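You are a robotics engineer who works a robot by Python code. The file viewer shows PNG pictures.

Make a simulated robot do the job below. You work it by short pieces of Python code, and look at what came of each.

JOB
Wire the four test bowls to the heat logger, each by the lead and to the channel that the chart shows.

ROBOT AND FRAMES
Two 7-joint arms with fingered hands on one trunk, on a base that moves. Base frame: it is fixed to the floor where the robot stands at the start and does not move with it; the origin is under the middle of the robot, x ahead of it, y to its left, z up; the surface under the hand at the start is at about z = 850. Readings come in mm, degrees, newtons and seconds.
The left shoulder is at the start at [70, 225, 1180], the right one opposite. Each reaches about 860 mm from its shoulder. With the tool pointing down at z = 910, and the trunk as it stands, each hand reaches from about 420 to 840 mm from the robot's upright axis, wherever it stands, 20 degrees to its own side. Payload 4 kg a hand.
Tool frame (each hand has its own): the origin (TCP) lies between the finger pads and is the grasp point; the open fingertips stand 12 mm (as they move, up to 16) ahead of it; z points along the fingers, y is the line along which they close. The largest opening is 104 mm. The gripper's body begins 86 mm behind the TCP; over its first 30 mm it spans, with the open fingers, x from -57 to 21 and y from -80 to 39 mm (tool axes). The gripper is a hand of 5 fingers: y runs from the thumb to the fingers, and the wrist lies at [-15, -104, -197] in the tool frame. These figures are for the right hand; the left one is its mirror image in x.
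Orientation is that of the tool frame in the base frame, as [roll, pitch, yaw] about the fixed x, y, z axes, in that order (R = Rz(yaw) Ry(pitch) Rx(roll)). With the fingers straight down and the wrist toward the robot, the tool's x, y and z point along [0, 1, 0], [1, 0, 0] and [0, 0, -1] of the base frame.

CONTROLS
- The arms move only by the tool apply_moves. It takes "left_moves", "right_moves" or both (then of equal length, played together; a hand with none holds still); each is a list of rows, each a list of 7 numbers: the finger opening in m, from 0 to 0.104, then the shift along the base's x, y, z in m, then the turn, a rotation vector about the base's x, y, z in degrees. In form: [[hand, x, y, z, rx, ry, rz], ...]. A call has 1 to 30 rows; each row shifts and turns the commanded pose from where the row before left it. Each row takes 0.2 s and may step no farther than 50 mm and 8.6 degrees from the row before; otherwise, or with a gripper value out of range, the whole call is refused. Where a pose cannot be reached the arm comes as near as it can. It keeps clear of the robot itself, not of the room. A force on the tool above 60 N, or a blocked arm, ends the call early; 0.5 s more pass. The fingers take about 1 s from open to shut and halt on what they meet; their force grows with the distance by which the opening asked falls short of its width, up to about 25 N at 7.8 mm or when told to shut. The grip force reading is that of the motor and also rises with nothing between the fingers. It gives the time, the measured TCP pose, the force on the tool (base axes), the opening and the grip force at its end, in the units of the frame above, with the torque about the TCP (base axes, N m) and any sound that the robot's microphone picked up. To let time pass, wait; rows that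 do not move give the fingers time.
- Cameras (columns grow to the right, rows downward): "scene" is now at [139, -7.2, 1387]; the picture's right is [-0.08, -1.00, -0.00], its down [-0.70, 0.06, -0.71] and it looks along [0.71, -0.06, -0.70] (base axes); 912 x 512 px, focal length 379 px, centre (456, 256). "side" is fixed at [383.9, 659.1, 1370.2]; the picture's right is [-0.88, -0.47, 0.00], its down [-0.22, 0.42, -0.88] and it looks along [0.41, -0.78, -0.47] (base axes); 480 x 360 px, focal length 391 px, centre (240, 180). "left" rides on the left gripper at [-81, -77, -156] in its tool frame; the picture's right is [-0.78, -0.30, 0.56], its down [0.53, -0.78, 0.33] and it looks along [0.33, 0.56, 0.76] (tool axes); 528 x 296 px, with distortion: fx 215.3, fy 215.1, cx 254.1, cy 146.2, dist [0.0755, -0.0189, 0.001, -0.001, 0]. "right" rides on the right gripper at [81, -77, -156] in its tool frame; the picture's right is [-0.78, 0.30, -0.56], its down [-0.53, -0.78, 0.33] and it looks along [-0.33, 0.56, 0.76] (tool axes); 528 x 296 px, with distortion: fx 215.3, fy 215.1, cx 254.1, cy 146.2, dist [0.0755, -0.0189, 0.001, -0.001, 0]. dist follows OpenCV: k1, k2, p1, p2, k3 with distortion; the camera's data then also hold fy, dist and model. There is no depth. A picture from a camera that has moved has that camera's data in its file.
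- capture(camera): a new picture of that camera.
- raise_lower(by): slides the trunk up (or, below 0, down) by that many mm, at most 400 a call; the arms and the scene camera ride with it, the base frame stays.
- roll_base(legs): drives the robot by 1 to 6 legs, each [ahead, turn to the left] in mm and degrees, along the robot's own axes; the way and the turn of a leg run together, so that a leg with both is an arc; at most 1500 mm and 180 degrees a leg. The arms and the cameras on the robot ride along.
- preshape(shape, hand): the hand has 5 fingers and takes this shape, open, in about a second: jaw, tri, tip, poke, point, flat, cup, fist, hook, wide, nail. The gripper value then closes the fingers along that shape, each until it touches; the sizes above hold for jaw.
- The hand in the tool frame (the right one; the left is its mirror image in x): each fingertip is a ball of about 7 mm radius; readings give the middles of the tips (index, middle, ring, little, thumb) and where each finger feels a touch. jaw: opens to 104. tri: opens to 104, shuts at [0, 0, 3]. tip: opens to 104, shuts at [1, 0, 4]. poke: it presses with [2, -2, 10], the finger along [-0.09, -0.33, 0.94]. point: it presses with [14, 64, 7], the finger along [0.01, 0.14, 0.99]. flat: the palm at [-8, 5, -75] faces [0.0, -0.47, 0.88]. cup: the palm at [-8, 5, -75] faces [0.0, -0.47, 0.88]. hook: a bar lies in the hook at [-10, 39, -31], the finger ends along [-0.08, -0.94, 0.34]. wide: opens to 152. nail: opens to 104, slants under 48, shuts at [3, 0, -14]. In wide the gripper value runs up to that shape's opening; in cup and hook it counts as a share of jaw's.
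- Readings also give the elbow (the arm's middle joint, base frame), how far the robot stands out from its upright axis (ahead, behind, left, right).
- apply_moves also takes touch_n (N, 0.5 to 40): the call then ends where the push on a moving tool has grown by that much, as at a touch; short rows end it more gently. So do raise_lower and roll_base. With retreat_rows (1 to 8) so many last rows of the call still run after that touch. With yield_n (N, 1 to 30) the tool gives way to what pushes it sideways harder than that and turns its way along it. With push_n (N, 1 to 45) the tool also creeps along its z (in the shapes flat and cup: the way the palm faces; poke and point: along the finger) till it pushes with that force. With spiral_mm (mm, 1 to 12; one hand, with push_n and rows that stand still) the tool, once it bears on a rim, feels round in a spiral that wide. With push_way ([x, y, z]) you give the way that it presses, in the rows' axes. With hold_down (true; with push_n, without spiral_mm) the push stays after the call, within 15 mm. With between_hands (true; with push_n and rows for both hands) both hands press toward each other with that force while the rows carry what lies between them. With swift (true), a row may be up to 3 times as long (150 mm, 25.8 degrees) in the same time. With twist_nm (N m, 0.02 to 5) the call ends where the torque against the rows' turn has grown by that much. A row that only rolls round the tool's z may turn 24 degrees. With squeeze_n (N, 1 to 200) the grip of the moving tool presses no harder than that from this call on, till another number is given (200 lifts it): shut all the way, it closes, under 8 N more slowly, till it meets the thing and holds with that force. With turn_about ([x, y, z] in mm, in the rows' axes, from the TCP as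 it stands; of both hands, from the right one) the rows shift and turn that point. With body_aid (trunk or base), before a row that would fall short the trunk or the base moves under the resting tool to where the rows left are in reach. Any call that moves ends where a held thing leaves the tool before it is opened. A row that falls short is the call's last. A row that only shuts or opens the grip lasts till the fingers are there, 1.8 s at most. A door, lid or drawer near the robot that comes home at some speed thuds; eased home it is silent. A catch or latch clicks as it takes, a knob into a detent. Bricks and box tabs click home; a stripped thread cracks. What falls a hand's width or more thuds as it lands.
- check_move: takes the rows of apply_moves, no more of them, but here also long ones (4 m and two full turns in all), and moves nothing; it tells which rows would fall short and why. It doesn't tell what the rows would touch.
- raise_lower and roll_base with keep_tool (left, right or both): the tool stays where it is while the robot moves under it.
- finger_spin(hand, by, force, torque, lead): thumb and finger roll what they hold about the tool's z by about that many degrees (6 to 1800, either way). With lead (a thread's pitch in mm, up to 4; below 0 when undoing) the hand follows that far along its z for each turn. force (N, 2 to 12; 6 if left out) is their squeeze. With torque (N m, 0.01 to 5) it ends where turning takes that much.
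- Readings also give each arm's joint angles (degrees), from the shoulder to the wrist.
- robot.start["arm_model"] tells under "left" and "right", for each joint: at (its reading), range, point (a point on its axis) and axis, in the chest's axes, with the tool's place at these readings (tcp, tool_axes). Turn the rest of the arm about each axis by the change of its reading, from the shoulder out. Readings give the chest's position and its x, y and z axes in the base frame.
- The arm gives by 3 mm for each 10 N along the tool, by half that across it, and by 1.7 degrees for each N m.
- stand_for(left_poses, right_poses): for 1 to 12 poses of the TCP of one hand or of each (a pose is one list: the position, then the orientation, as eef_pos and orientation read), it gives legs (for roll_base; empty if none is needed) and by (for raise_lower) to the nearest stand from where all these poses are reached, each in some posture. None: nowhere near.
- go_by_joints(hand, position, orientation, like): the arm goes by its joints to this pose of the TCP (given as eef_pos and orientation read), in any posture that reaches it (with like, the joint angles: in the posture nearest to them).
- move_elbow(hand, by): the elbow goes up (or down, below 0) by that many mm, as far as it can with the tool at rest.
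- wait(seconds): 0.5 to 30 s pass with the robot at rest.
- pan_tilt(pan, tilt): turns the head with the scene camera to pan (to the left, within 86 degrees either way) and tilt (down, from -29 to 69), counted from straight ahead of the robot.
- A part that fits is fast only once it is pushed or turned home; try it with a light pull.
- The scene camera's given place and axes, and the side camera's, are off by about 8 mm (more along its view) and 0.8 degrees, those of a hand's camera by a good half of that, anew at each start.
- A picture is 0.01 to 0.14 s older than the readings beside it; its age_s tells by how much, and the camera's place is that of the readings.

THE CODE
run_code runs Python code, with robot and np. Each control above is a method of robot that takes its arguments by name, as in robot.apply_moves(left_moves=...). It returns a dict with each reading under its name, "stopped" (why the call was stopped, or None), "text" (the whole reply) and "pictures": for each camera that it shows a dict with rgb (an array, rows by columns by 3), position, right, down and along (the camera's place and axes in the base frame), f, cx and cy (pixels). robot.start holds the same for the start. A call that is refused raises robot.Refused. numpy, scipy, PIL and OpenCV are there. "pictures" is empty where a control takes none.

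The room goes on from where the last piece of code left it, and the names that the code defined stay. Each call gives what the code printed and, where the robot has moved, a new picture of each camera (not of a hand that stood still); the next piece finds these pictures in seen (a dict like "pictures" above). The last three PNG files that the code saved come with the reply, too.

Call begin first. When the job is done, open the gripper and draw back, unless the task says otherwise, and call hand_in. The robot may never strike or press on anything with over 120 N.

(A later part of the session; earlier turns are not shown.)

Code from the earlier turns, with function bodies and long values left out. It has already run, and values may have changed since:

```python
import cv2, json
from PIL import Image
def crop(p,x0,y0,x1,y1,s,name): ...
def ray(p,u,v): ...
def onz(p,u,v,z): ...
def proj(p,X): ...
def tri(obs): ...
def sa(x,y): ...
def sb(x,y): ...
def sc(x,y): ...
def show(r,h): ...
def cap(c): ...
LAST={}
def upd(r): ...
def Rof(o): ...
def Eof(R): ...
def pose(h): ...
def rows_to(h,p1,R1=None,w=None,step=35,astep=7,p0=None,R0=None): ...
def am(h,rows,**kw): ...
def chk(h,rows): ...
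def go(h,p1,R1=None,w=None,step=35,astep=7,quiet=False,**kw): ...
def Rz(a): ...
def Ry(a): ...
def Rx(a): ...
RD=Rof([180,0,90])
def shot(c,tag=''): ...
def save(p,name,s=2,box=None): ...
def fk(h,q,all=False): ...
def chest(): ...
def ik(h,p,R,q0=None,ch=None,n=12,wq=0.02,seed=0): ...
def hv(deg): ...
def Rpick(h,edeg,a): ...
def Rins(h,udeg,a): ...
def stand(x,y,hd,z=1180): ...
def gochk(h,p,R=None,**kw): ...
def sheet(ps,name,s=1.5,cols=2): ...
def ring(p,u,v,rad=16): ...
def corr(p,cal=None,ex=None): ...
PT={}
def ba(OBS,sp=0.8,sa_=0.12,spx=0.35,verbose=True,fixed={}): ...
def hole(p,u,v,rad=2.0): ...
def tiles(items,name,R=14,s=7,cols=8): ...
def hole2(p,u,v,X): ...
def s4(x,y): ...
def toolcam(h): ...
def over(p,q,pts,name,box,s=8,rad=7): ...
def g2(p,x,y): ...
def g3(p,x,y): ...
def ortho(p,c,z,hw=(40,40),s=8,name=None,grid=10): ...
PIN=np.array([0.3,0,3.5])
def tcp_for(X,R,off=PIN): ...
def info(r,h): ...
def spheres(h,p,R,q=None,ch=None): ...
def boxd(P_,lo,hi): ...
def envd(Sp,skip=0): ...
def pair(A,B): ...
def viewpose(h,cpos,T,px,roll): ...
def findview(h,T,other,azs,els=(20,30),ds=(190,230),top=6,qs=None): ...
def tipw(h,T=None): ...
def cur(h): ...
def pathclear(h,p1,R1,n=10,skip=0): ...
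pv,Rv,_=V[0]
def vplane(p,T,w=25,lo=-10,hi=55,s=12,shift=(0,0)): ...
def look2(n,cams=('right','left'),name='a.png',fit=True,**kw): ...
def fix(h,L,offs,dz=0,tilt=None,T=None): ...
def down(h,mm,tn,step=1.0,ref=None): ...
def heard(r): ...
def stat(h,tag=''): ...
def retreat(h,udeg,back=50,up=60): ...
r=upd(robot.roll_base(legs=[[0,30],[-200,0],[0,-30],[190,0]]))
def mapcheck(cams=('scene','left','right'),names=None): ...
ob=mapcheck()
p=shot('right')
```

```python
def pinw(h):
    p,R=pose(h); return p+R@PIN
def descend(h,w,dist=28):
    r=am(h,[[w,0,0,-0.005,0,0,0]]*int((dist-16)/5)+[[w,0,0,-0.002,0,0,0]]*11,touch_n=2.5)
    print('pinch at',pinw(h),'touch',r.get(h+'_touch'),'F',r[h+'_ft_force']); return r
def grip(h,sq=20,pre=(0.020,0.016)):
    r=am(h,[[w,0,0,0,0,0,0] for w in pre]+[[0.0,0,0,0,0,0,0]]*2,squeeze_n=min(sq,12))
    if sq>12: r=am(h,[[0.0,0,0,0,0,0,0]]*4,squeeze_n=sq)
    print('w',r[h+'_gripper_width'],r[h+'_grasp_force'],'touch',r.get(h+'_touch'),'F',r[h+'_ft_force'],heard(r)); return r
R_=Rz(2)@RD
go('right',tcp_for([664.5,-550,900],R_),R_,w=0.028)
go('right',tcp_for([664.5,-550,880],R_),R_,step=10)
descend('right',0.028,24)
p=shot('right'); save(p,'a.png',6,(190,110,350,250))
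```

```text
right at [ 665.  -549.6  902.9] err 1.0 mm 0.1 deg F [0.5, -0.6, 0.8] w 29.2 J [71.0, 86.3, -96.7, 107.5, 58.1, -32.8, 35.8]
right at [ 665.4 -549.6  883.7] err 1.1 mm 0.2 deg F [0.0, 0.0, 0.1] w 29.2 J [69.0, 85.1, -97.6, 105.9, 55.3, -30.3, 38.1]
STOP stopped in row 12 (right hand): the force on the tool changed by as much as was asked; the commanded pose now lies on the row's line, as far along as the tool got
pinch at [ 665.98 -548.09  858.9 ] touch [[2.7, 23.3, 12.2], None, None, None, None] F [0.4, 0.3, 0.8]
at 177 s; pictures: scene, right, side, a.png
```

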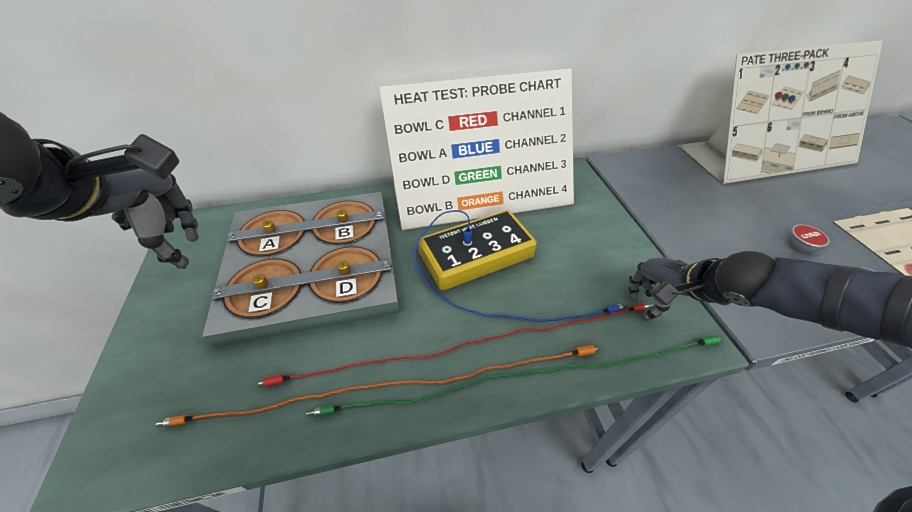

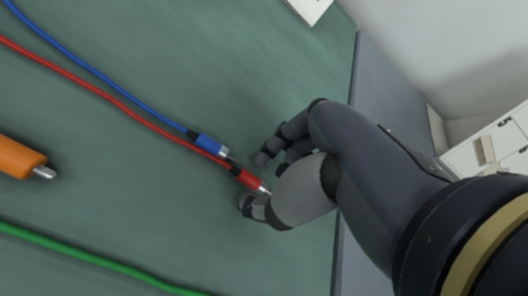

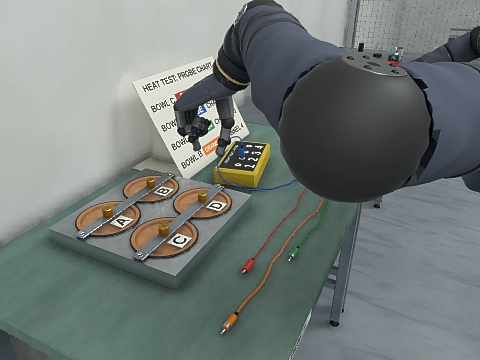

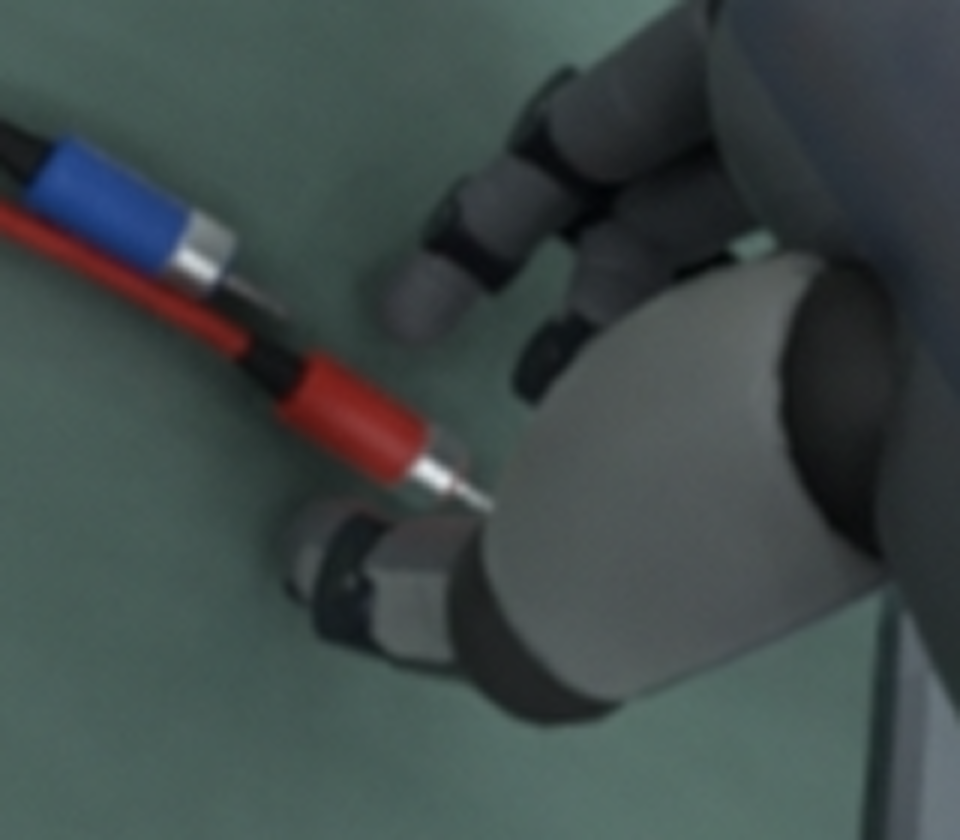

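```python
grip('right',8,pre=(0.018,0.014))
am('right',[[0,0,0,0.003,0,0,0]]+[[0,-0.007,0.0005,0,0,0,-1]]*6+[[0,0,0,-0.0025,0,0,0]])
am('right',[[0.016,0,0,0,0,0,0],[0.028,0,0,0,0,0,0],[0.028,0,0,0,0,0,0]]+[[0.028,0,0,0.015,0,0,0]]*3)
go('right',[690,-580,925],RD); upd(robot.wait(seconds=0.5))
p=shot('right'); ortho(p,(650,-510),856,(45,80),name='a.png')
```

```text
STOP stopped in row 2 (right hand): the held thing left the tool; the commanded pose is now the measured one
w 17.3 7.7 touch [[0.9, 5.3, 3.2], None, None, None, [1.2, -5.8, 2.7]] F [0.2, -0.3, -0.8] []
right at [ 688.1 -579.5  923. ] err 2.8 mm 0.6 deg F [-0.3, -0.2, -0.1] w 27.8 J [67.8, 85.5, -88.6, 101.7, 66.6, -35.6, 27.9]
at 186 s; pictures: scene, right, side, a.png
```

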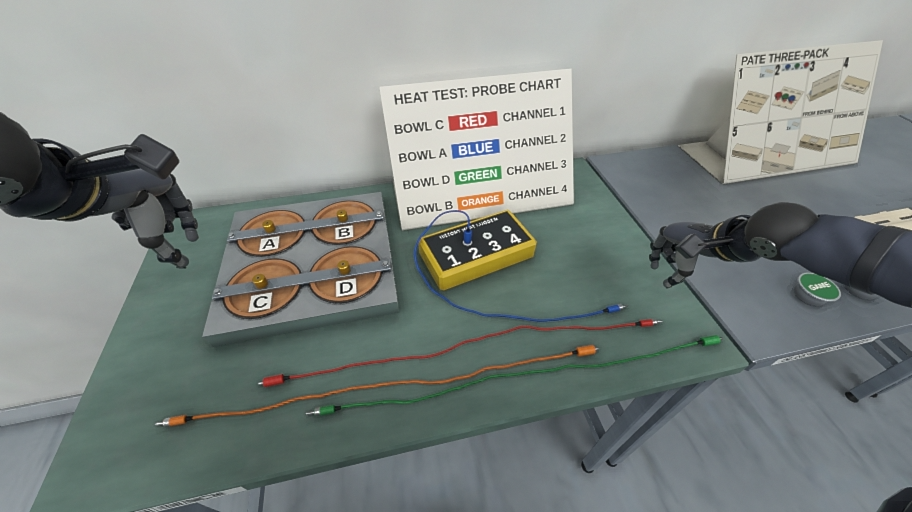

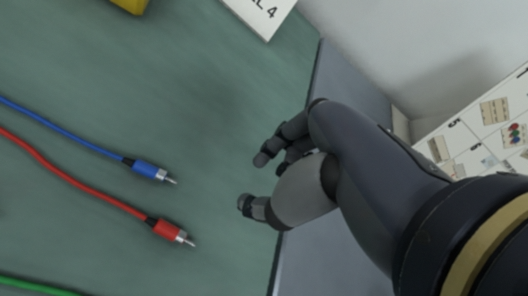

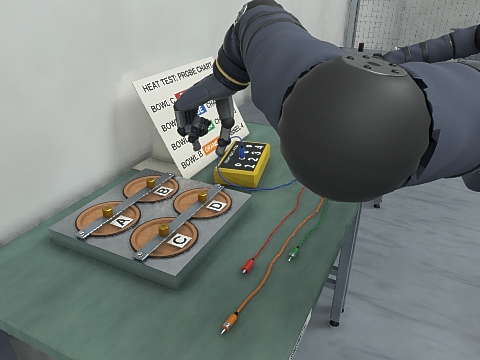

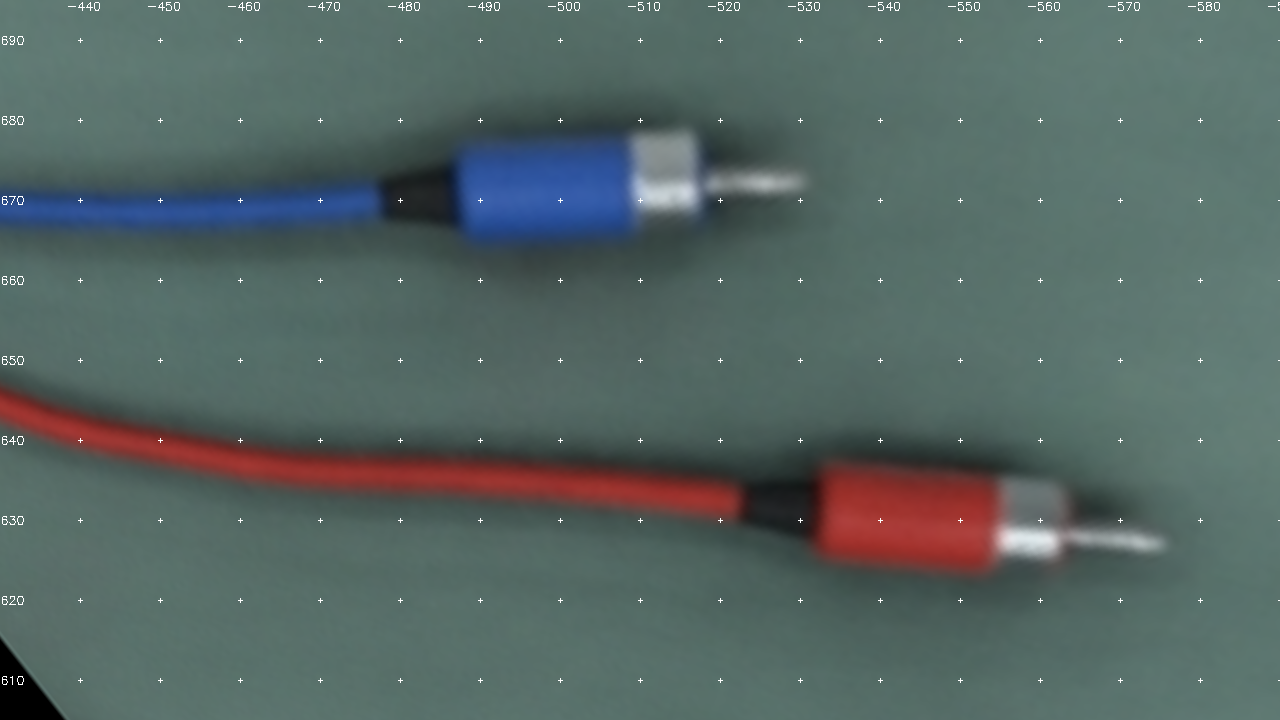

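```python
go('right',[690,-600,1080],RD)
r=upd(robot.roll_base(legs=[[0,-15]])); print(r['robot x, y, heading'],r['left_eef_pos'],r['right_eef_pos'])
Rp=Rpick('left',-87.5,40); G=np.array([671.4,-502.5,858])
print(ik('left',tcp_for(G,Rp),Rp,np.array(LAST['left_joint angles']))[0])
P1=tcp_for(G+[0,120,200],Rp)
print(pathclear('left',P1,Rp),chk('left',rows_to('left',P1,Rp))['text'])
```

```text
right at [ 691.1 -600.8 1081.8] err 2.3 mm 0.3 deg F [-0.3, 0.3, -0.3] w 27.8 J [79.2, 89.1, -72.9, 101.9, 82.5, -60.1, 13.8]
[194.1, -103.0, -15.7] [758.9, -2.9, 1110.6] [546.2, -711.3, 1081.8]
(np.float64(0.0), 11, array([ 56., -12., -90.,  61.,   6., -55., 128.]), array([ 550.,  -63., 1064.]))
((180, 'logger'), 222) every row is in reach
left fingertips at the last pose, as now bent (base frame): [[693.0, -382.0, 1058.0], [666.0, -343.0, 1091.0], [661.0, -325.0, 1088.0], [660.0, -313.0, 1084.0], [648.0, -383.0, 1059.0]]
at 189 s; pictures: scene, right, left, side
```

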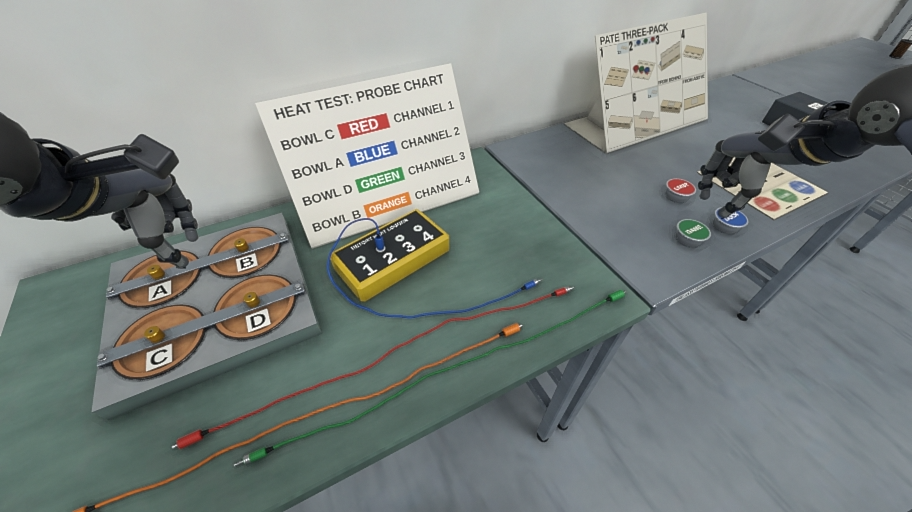

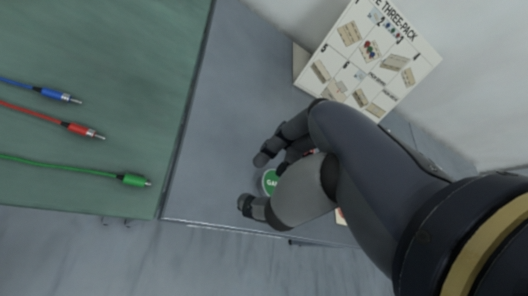

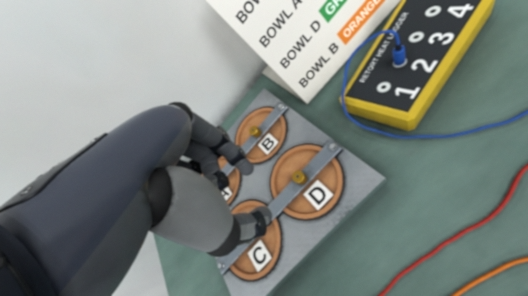

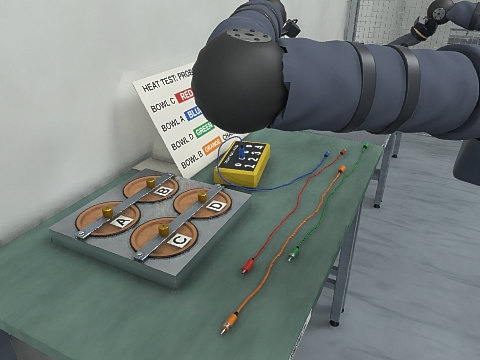

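```python
go('left',P1,Rp,w=0.028)
def hover(h,G,Rp,back,name='b.png',z=856):
    for d,st in[(np.array([0,0,70])-back*15,30),(np.array([0,0,24]),12)]:
        print(pathclear(h,tcp_for(G+d,Rp),Rp,3,skip=4))
        if not gochk(h,tcp_for(G+d,Rp),Rp,step=st,w=0.028): return
    upd(robot.wait(seconds=0.5)); p=shot(h); print('pinch',pinw(h),'elbow',LAST[h+'_elbow'])
    im=ortho(p,G,z,(35,45)); c=pinw(h); cv2.drawMarker(im,(int((G[1]+45-c[1])*8),int((G[0]+35-c[0])*8)),(255,0,255),cv2.MARKER_CROSS,30,1); Image.fromarray(im).save(name)
hover('left',G,Rp,hv(-87.5))
```

```text
left at [ 671.1 -381.1 1059.2] err 1.8 mm 0.4 deg F [0.4, -0.2, 0.1] w 26.0 J [83.4, 11.2, -90.5, 105.5, 32.3, -75.8, 133.4]
((94, 'logger'), 170)
left at [ 671.4 -486.9  931.3] err 1.6 mm 0.2 deg F [0.4, -0.1, -0.1] w 26.0 J [66.0, -7.5, -92.3, 74.2, 16.5, -63.7, 130.1]
((52, 'table'), 175)
left at [ 671.  -497.9  886.5] err 3.1 mm 0.5 deg F [0.6, -0.2, -0.2] w 26.0 J [60.1, -11.0, -92.3, 65.1, 11.0, -58.6, 129.5]
pinch [ 670.99 -499.7   883.61] elbow [570.8, -61.5, 1084.6]
at 196 s; pictures: scene, left, side, b.png
```

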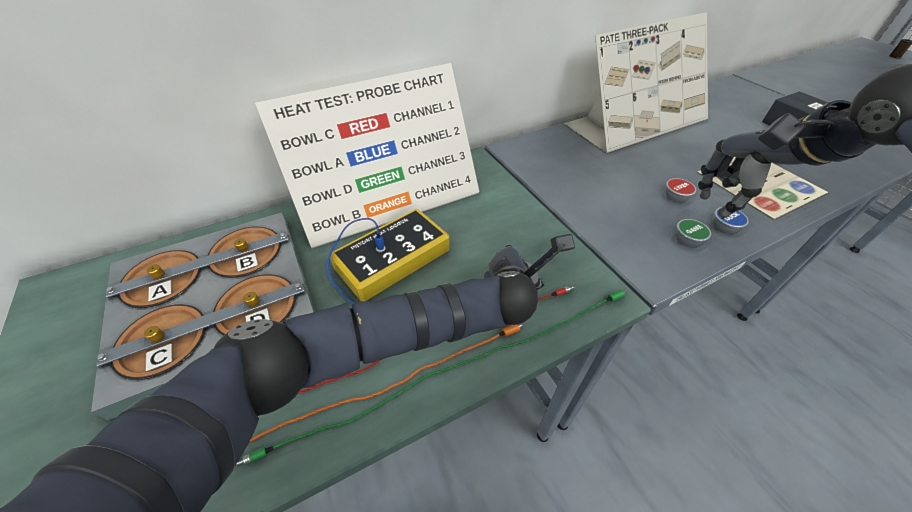

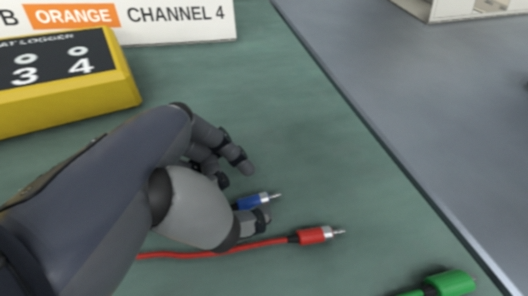

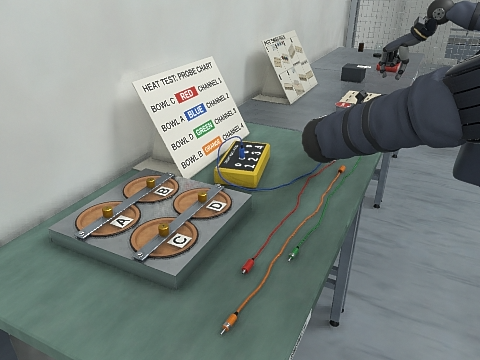

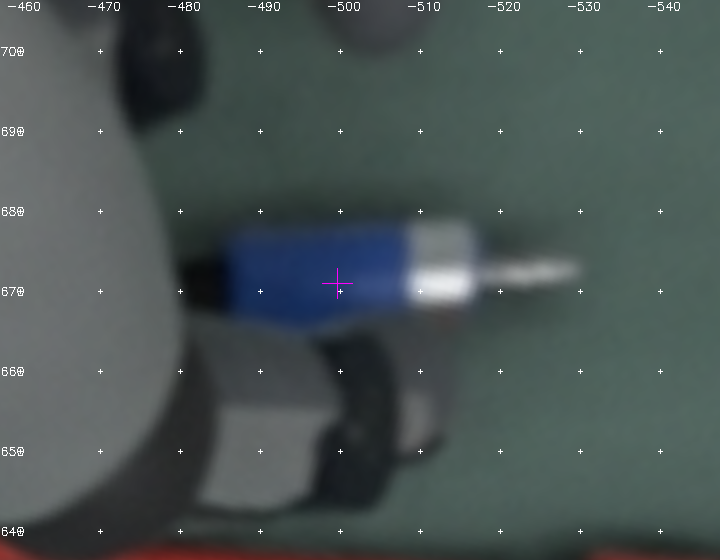

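```python
am('left',[[0.028,0.0005,-0.0025,0,0,0,0]])
descend('left',0.028,26)
def grip(h,sq=20,pre=(0.018,)):
    r=am(h,[[w,0,0,0,0,0,0] for w in pre]+[[0.0,0,0,0,0,0,0]]*3,squeeze_n=min(sq,12))
    if r['stopped']: r=am(h,[[0.0,0,0,0,0,0,0]]*3,squeeze_n=min(sq,12))
    print('w',r[h+'_gripper_width'],r[h+'_grasp_force'],'touch',r.get(h+'_touch'),'F',r[h+'_ft_force'],heard(r))
    if sq>12:
        r=am(h,[[0.0,0,0,0,0,0,0]]*5,squeeze_n=sq)
        print('w',r[h+'_gripper_width'],r[h+'_grasp_force'],'touch',r.get(h+'_touch'),'F',r[h+'_ft_force'],heard(r))
    return r
def handzoom(h,name='a.png'):
    p=shot(h); save(p,name,6,(190,110,350,250) if h=='right' else (160,115,320,255)); return p
grip('left',20); handzoom('left')
```

```text
STOP stopped in row 11 (left hand): the force on the tool changed by as much as was asked; the commanded pose now lies on the row's line, as far along as the tool got
pinch at [ 671.79 -503.2   858.72] touch [None, None, None, None, [4.8, -24.6, 12.6]] F [-0.5, -1.0, 1.8]
w 13.4 7.0 touch [[1.0, 5.6, 4.7], None, None, None, [1.5, -3.8, 4.6]] F [0.0, -0.4, 2.2] []
w 11.1 6.0 touch [[2.3, 3.2, 6.0], None, None, None, [1.6, -2.0, 4.7]] F [0.2, -0.4, 8.8] []
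at 203 s; pictures: scene, left, side, a.png
```

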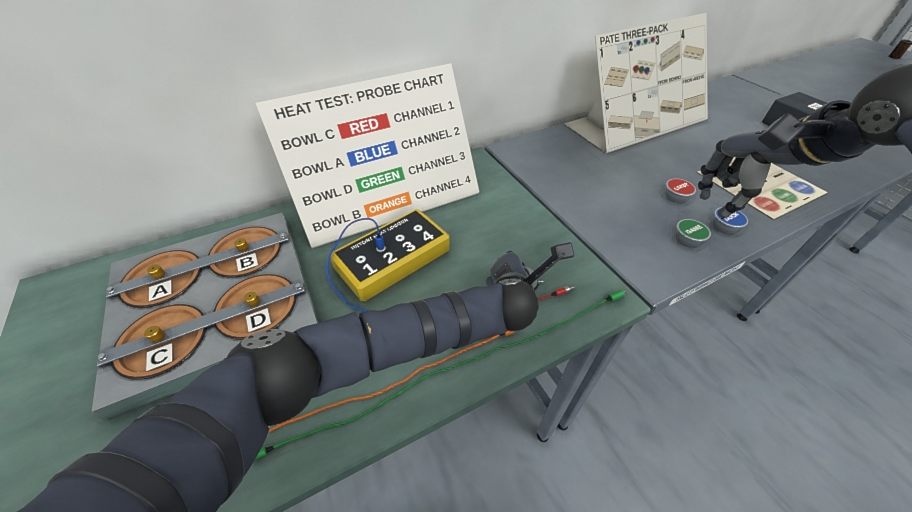

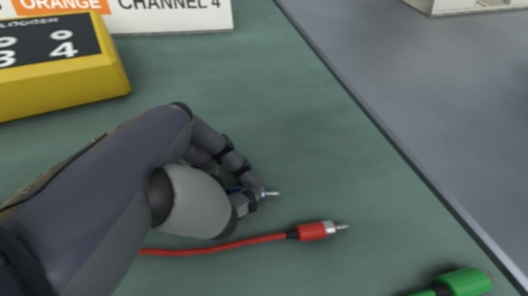

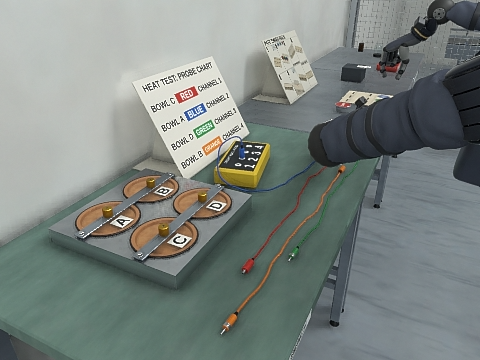

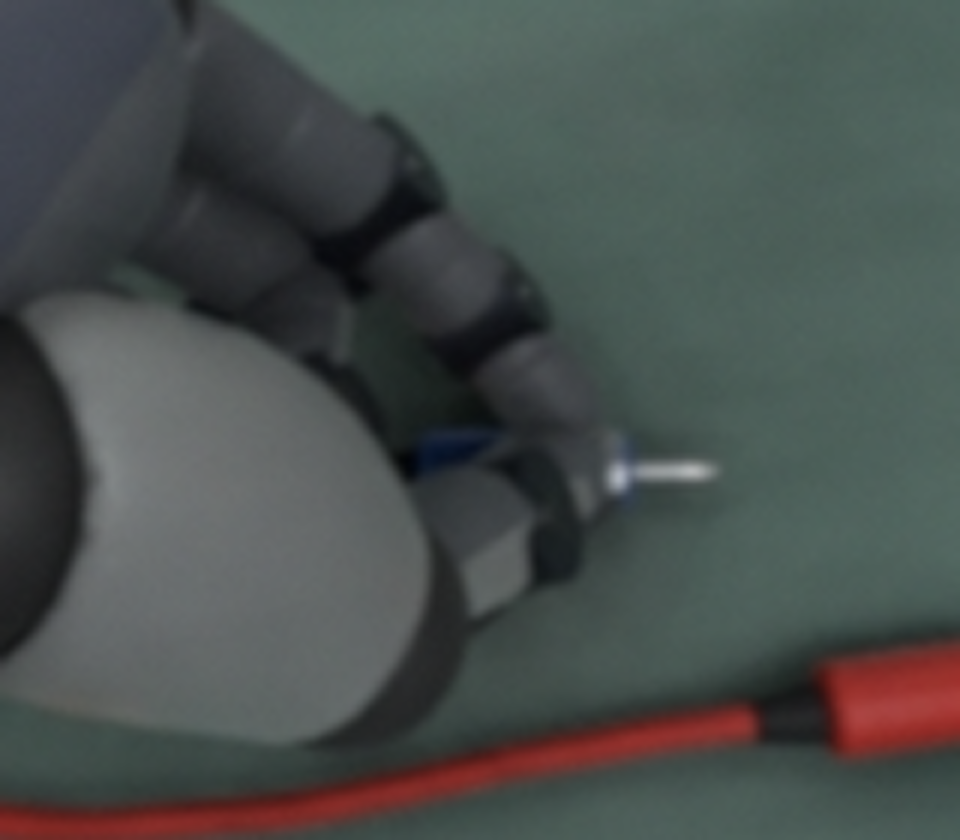

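```python
am('left',[[0.016,0,0,0.001,0,0,0],[0.028,0,0,0.001,0,0,0],[0.028,0,0,0.002,0,0,0]]+[[0.028,0,0,0.015,0,0,0]]*4)
r=upd(robot.preshape(shape='nail',hand='left'))
r=am('left',[[0.024,0,0,0,0,0,0]]*2); print(r['left_fingertips'])
PINS={'tip':np.array([0.3,0,3.5]),'nail':np.array([2.7,0,-14.5])}
def pinoff(h):
    o=PINS[LAST[h+'_shape']].copy()
    if h=='left': o[0]*=-1
    return o
def pinw(h):
    p,R=pose(h); return p+R@pinoff(h)
def hover(h,G,Rp,back,name='b.png',z=856,w=0.024,first=True):
    for d,st in[(np.array([0,0,70])-back*15,30),(np.array([0,0,24]),12)][0 if first else 1:]:
        if not gochk(h,tcp_for(G+d,Rp,pinoff(h)),Rp,step=st,w=w): return
    upd(robot.wait(seconds=0.5)); p=shot(h); print('pinch',pinw(h),'elbow',LAST[h+'_elbow'])
    im=ortho(p,G,z,(35,45)); c=pinw(h); cv2.drawMarker(im,(int((G[1]+45-c[1])*8),int((G[0]+35-c[0])*8)),(255,0,255),cv2.MARKER_CROSS,30,1); Image.fromarray(im).save(name)
Rp=Rpick('left',-87.5,33)
hover('left',G,Rp,hv(-87.5),first=False); handzoom('left')
```

```text
[[-1.7, 19.8, -13.8], [8.9, -3.9, -47.8], [25.4, -6.8, -56.5], [35.6, -7.3, -61.4], [-1.1, -19.1, -15.5]]
left at [ 672.4 -508.2  869.9] err 1.7 mm 0.3 deg F [-0.7, -0.2, 0.4] w 24.3 J [60.3, -17.0, -92.0, 55.2, 15.5, -59.0, 122.1]
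pinch [ 672.32 -502.35  883.52] elbow [549.5, -89.4, 1091.2]
at 210 s; pictures: scene, left, side, b.png, a.png
```

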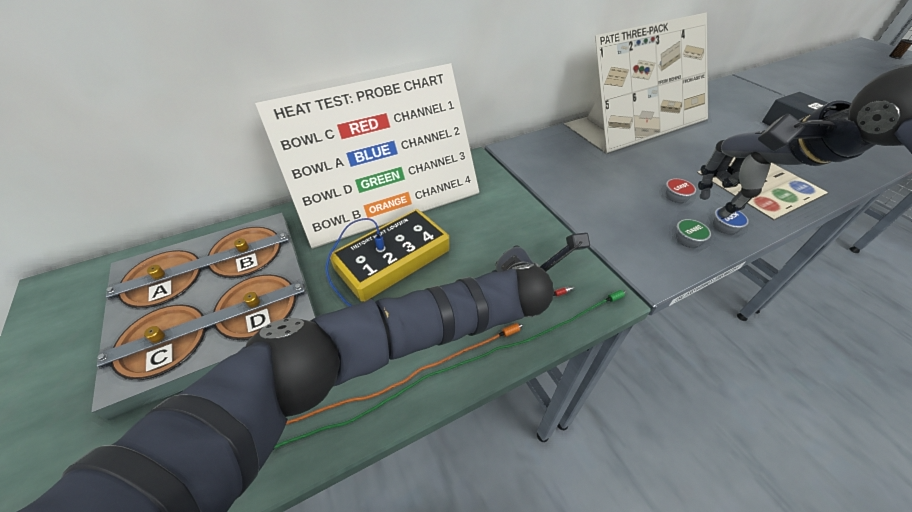

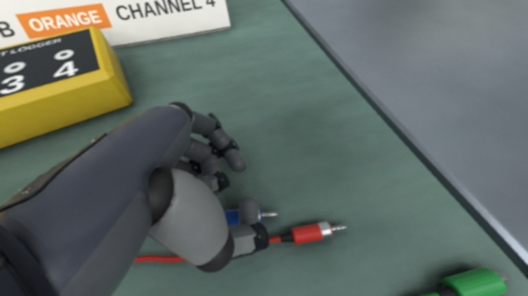

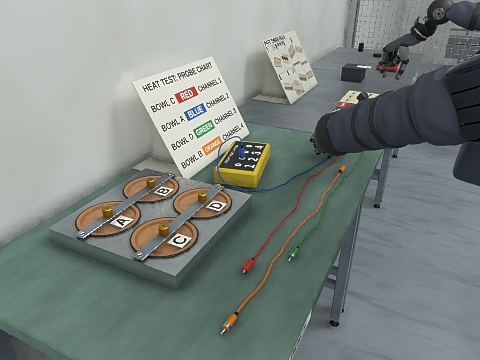

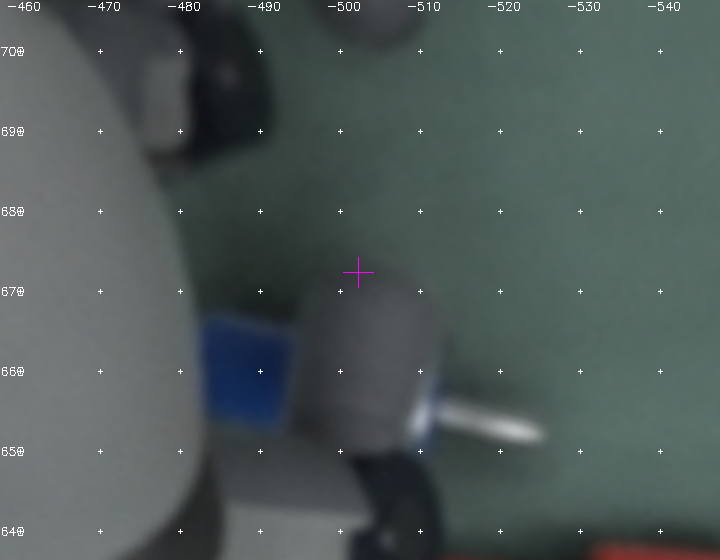

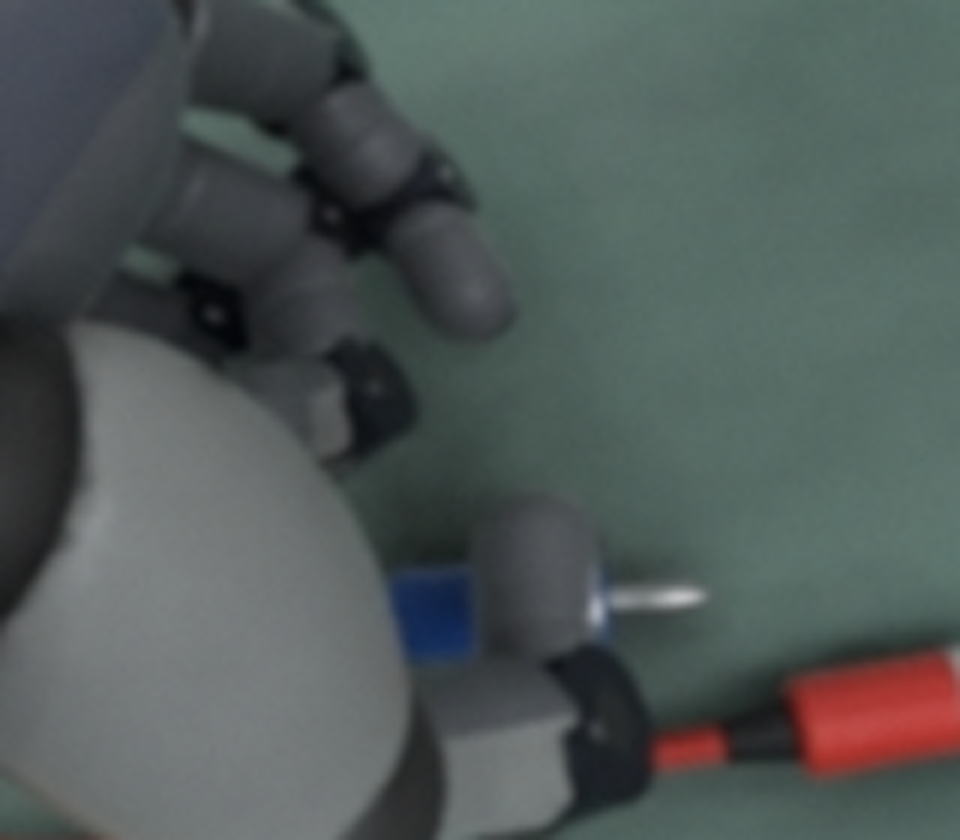

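```python
Rp=Rpick('left',-98,33); G=np.array([662.5,-499.5,858])
go('left',tcp_for(G+[0,0,20],Rp,pinoff('left')),Rp,w=0.024,step=10)
descend('left',0.024,22); handzoom('left','b.png')
am('left',[[0.024,0,0,0.0015,0,0,0]]+[[0.024,0.005,0.001,0,0,0,0]]*7+[[0.024,-0.004,0,0,0,0,0]])
stat('left'); p=handzoom('left'); print(pinw('left'))
im=ortho(p,pinw('left'),856,(35,45),name='c.png')
```

```text
left at [ 660.4 -505.3  864.4] err 1.3 mm 0.1 deg F [-0.6, 0.5, 0.5] w 24.3 J [60.6, -12.8, -92.6, 59.3, 19.1, -51.8, 113.8]
STOP stopped in row 10 (left hand): the force on the tool changed by as much as was asked; the commanded pose now lies on the row's line, as far along as the tool got
pinch at [ 662.6  -499.15  859.74] touch None F [1.0, 0.5, 1.3]
 pos [694.1, -499.3, 849.1] F [0.2, 0.26, -0.13] w 25.2 0.0 touch None []
[ 694.84 -493.79  862.76]
at 216 s; pictures: scene, left, side, b.png, a.png, c.png
```

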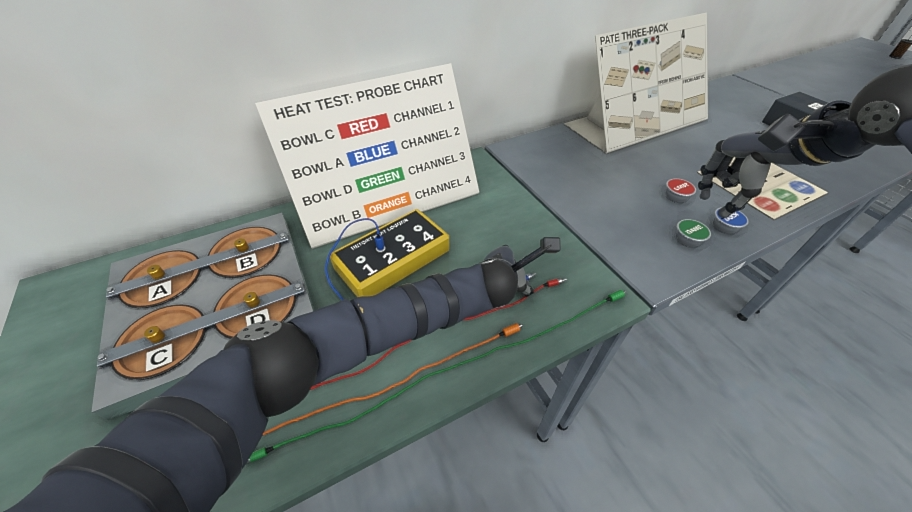

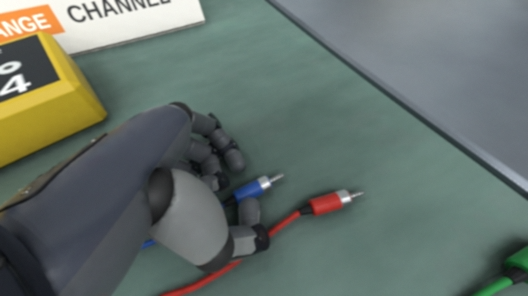

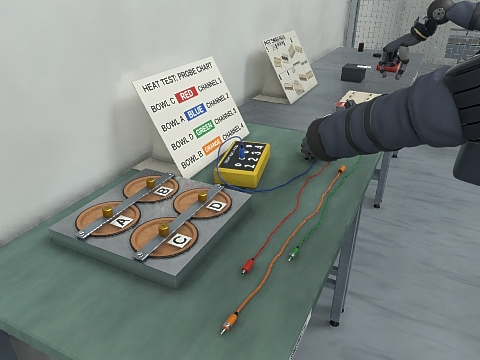

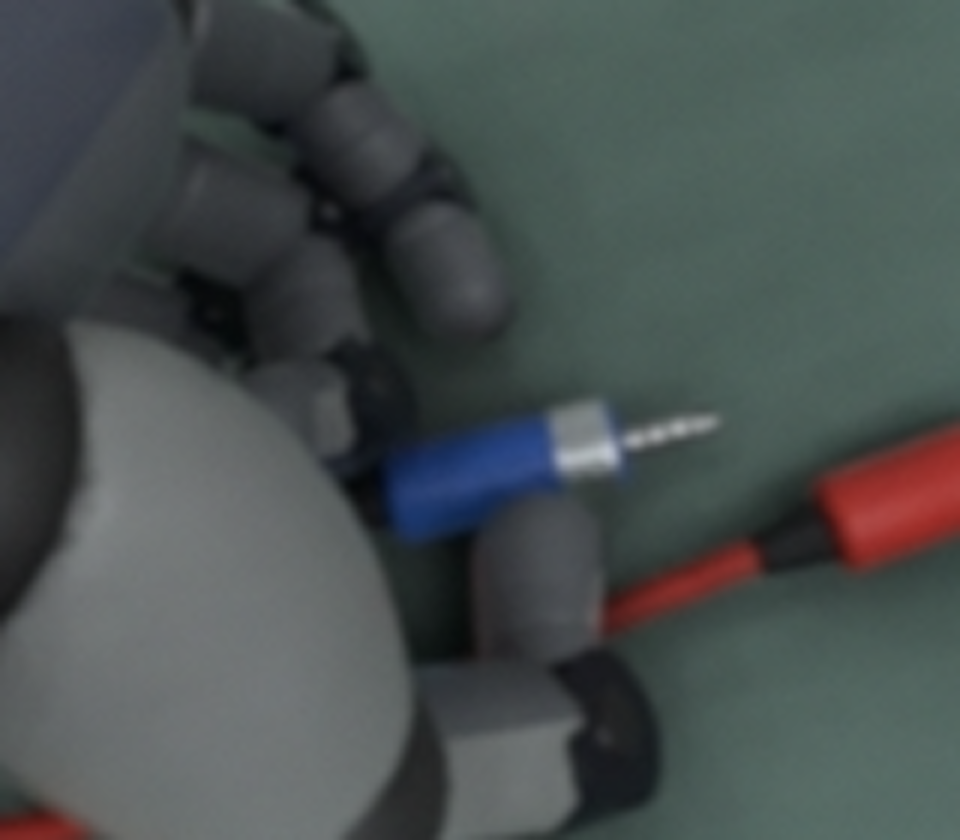

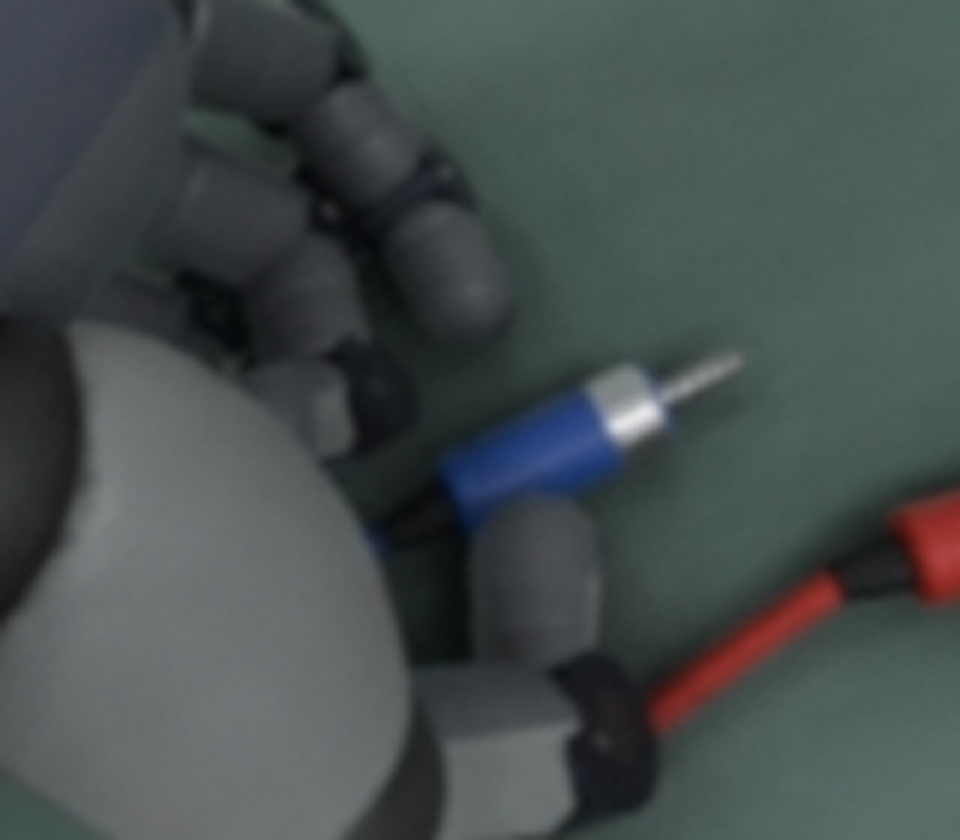

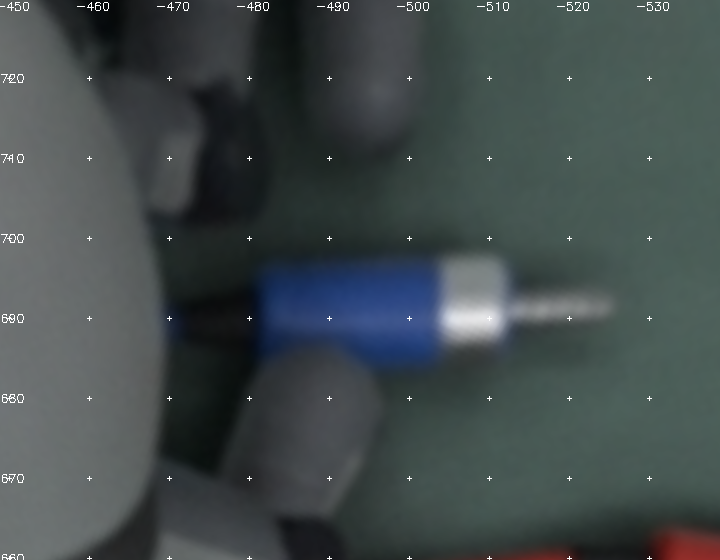

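```python
Rp=Rpick('left',-88,33); G=np.array([691.5,-497.5,865])
go('left',tcp_for(G,Rp,pinoff('left')),Rp,w=0.024,step=3,astep=3)
r=am('left',[[0.024,0,0,-0.0015,0,0,0]]*8,touch_n=3); print(pinw('left'),r.get('left_touch'),r['left_ft_force'])
handzoom('left','b.png')
r=am('left',[[0.0,0,0,0,0,0,0]]*5,squeeze_n=5,push_n=3,push_way=[0,0,-1]); info(r,'left'); print(pinw('left'))
handzoom('left')
```

```text
left at [ 691.9 -502.3  851. ] err 0.9 mm 0.5 deg F [0.9, 0.3, -0.7] w 25.2 J [58.0, -16.3, -89.5, 51.2, 14.0, -54.4, 119.0]
STOP stopped in row 6 (left hand): the force on the tool changed by as much as was asked; the commanded pose now lies on the row's line, as far along as the tool got
[ 689.21 -495.7   858.2 ] None [-0.2, -0.6, 0.1]
time_s: 221.7
left_eef_pos: [690.1, -502.2, 844.1]
left_orientation: [-179.6, 33.3, 91.9]
left_ft_force: [0.3, -1.2, 2.6]
left_mean force: [-0.28, -0.46, 2.63]
left_moment: [-0.01, 0.02, -0.02]
left_gripper_width: 5.1
left_grasp_force: 4.8
left_fingertips: [[-2.9, 7.9, -13.0], [9.1, -2.4, -56.3], [24.5, -5.1, -63.5], [36.2, -6.7, -69.0], [-3.3, -13.0, -14.7]]
left_touch: [[-2.8, 4.3, -13.1], -, -, -, [-2.3, -7.6, -13.5]]
left_elbow: [542.9, -85.9, 1081.4]
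[ 690.01 -496.5   857.7 ]
at 222 s; pictures: scene, left, side, b.png, a.png
```

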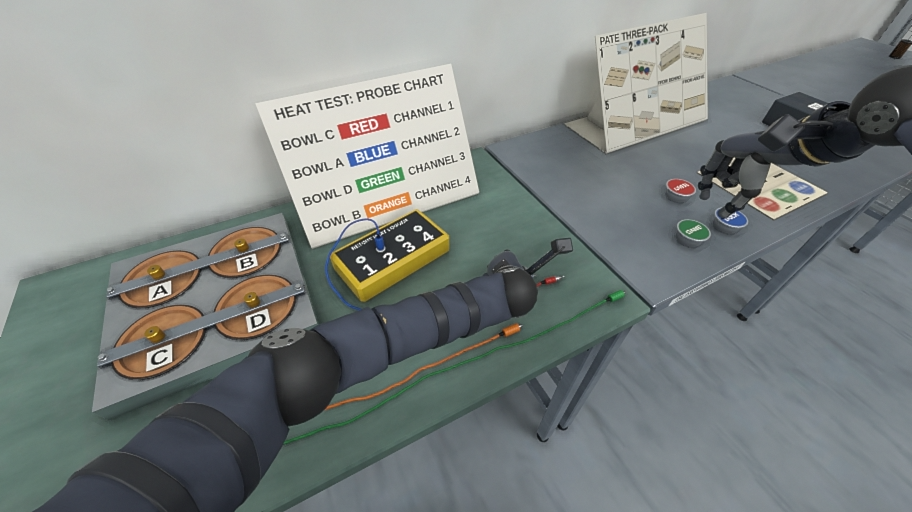

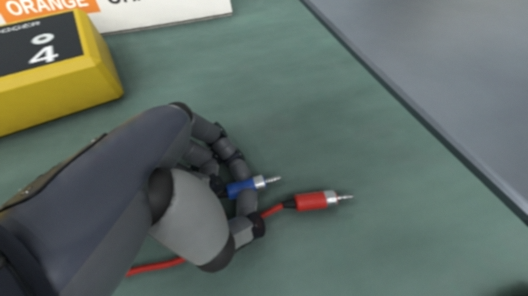

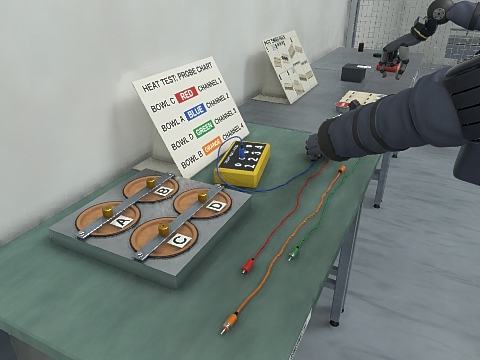

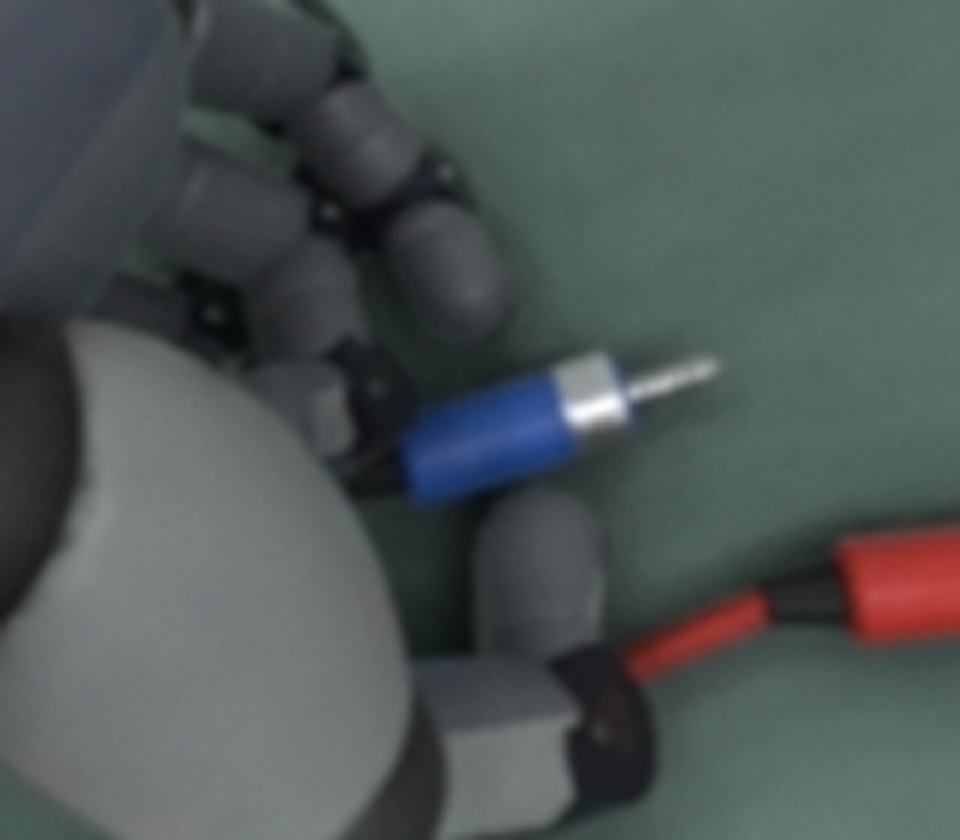

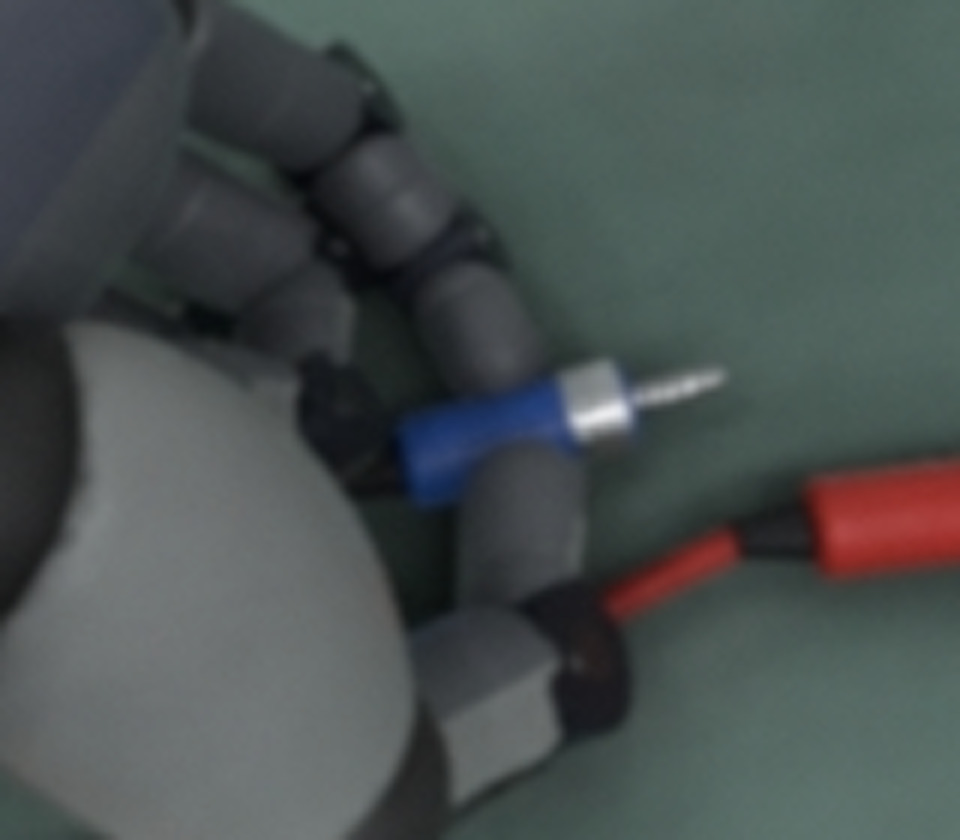

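```python
r=am('left',[[0.0,0,0,0,0,0,0]]*3,squeeze_n=10); print(r['left_grasp_force'],r.get('left_touch'),r['left_ft_force'])
r=am('left',[[0.0,0,0,0.004,0,0,0]]*3); print(r['left_grasp_force'],r.get('left_touch'),r['left_ft_force'])
r=am('left',[[0.0,0,0,0,0,0,0]]*5,squeeze_n=20); info(r,'left')
r=am('left',[[0.0,0,0,0.008,0,0,0]]*5); print(r['left_grasp_force'],r.get('left_touch'),r['left_ft_force'])
handzoom('left')
```

```text
10.3 [[-6.5, 2.4, -9.2], None, None, None, [-4.0, -7.8, -11.3]] [-0.5, 0.5, 2.7]
4.5 [[-3.8, 2.7, -11.7], None, None, None, [-2.6, -7.7, -11.8]] [-0.4, -1.5, -0.7]
time_s: 224.5
left_eef_pos: [691.3, -502.2, 855.9]
left_orientation: [-179.4, 33.4, 92.1]
left_ft_force: [-0.4, 0.1, -0.4]
left_mean force: [-0.22, 0.06, 0.02]
left_moment: [0.03, -0.01, -0.02]
left_gripper_width: 3.9
left_grasp_force: 8.7
left_fingertips: [[-4.8, 8.4, -14.1], [9.0, -1.9, -58.5], [25.3, -4.8, -66.4], [36.9, -5.8, -70.1], [-2.3, -12.8, -15.1]]
left_touch: [[-5.6, 2.6, -10.4], -, -, -, [-4.5, -8.3, -9.2]]
left_elbow: [546.7, -84.3, 1084.0]
8.9 [[-4.2, 3.0, -10.1], None, None, None, [-5.8, -8.5, -9.9]] [0.0, -0.5, -0.8]
at 226 s; pictures: scene, left, side, a.png
```

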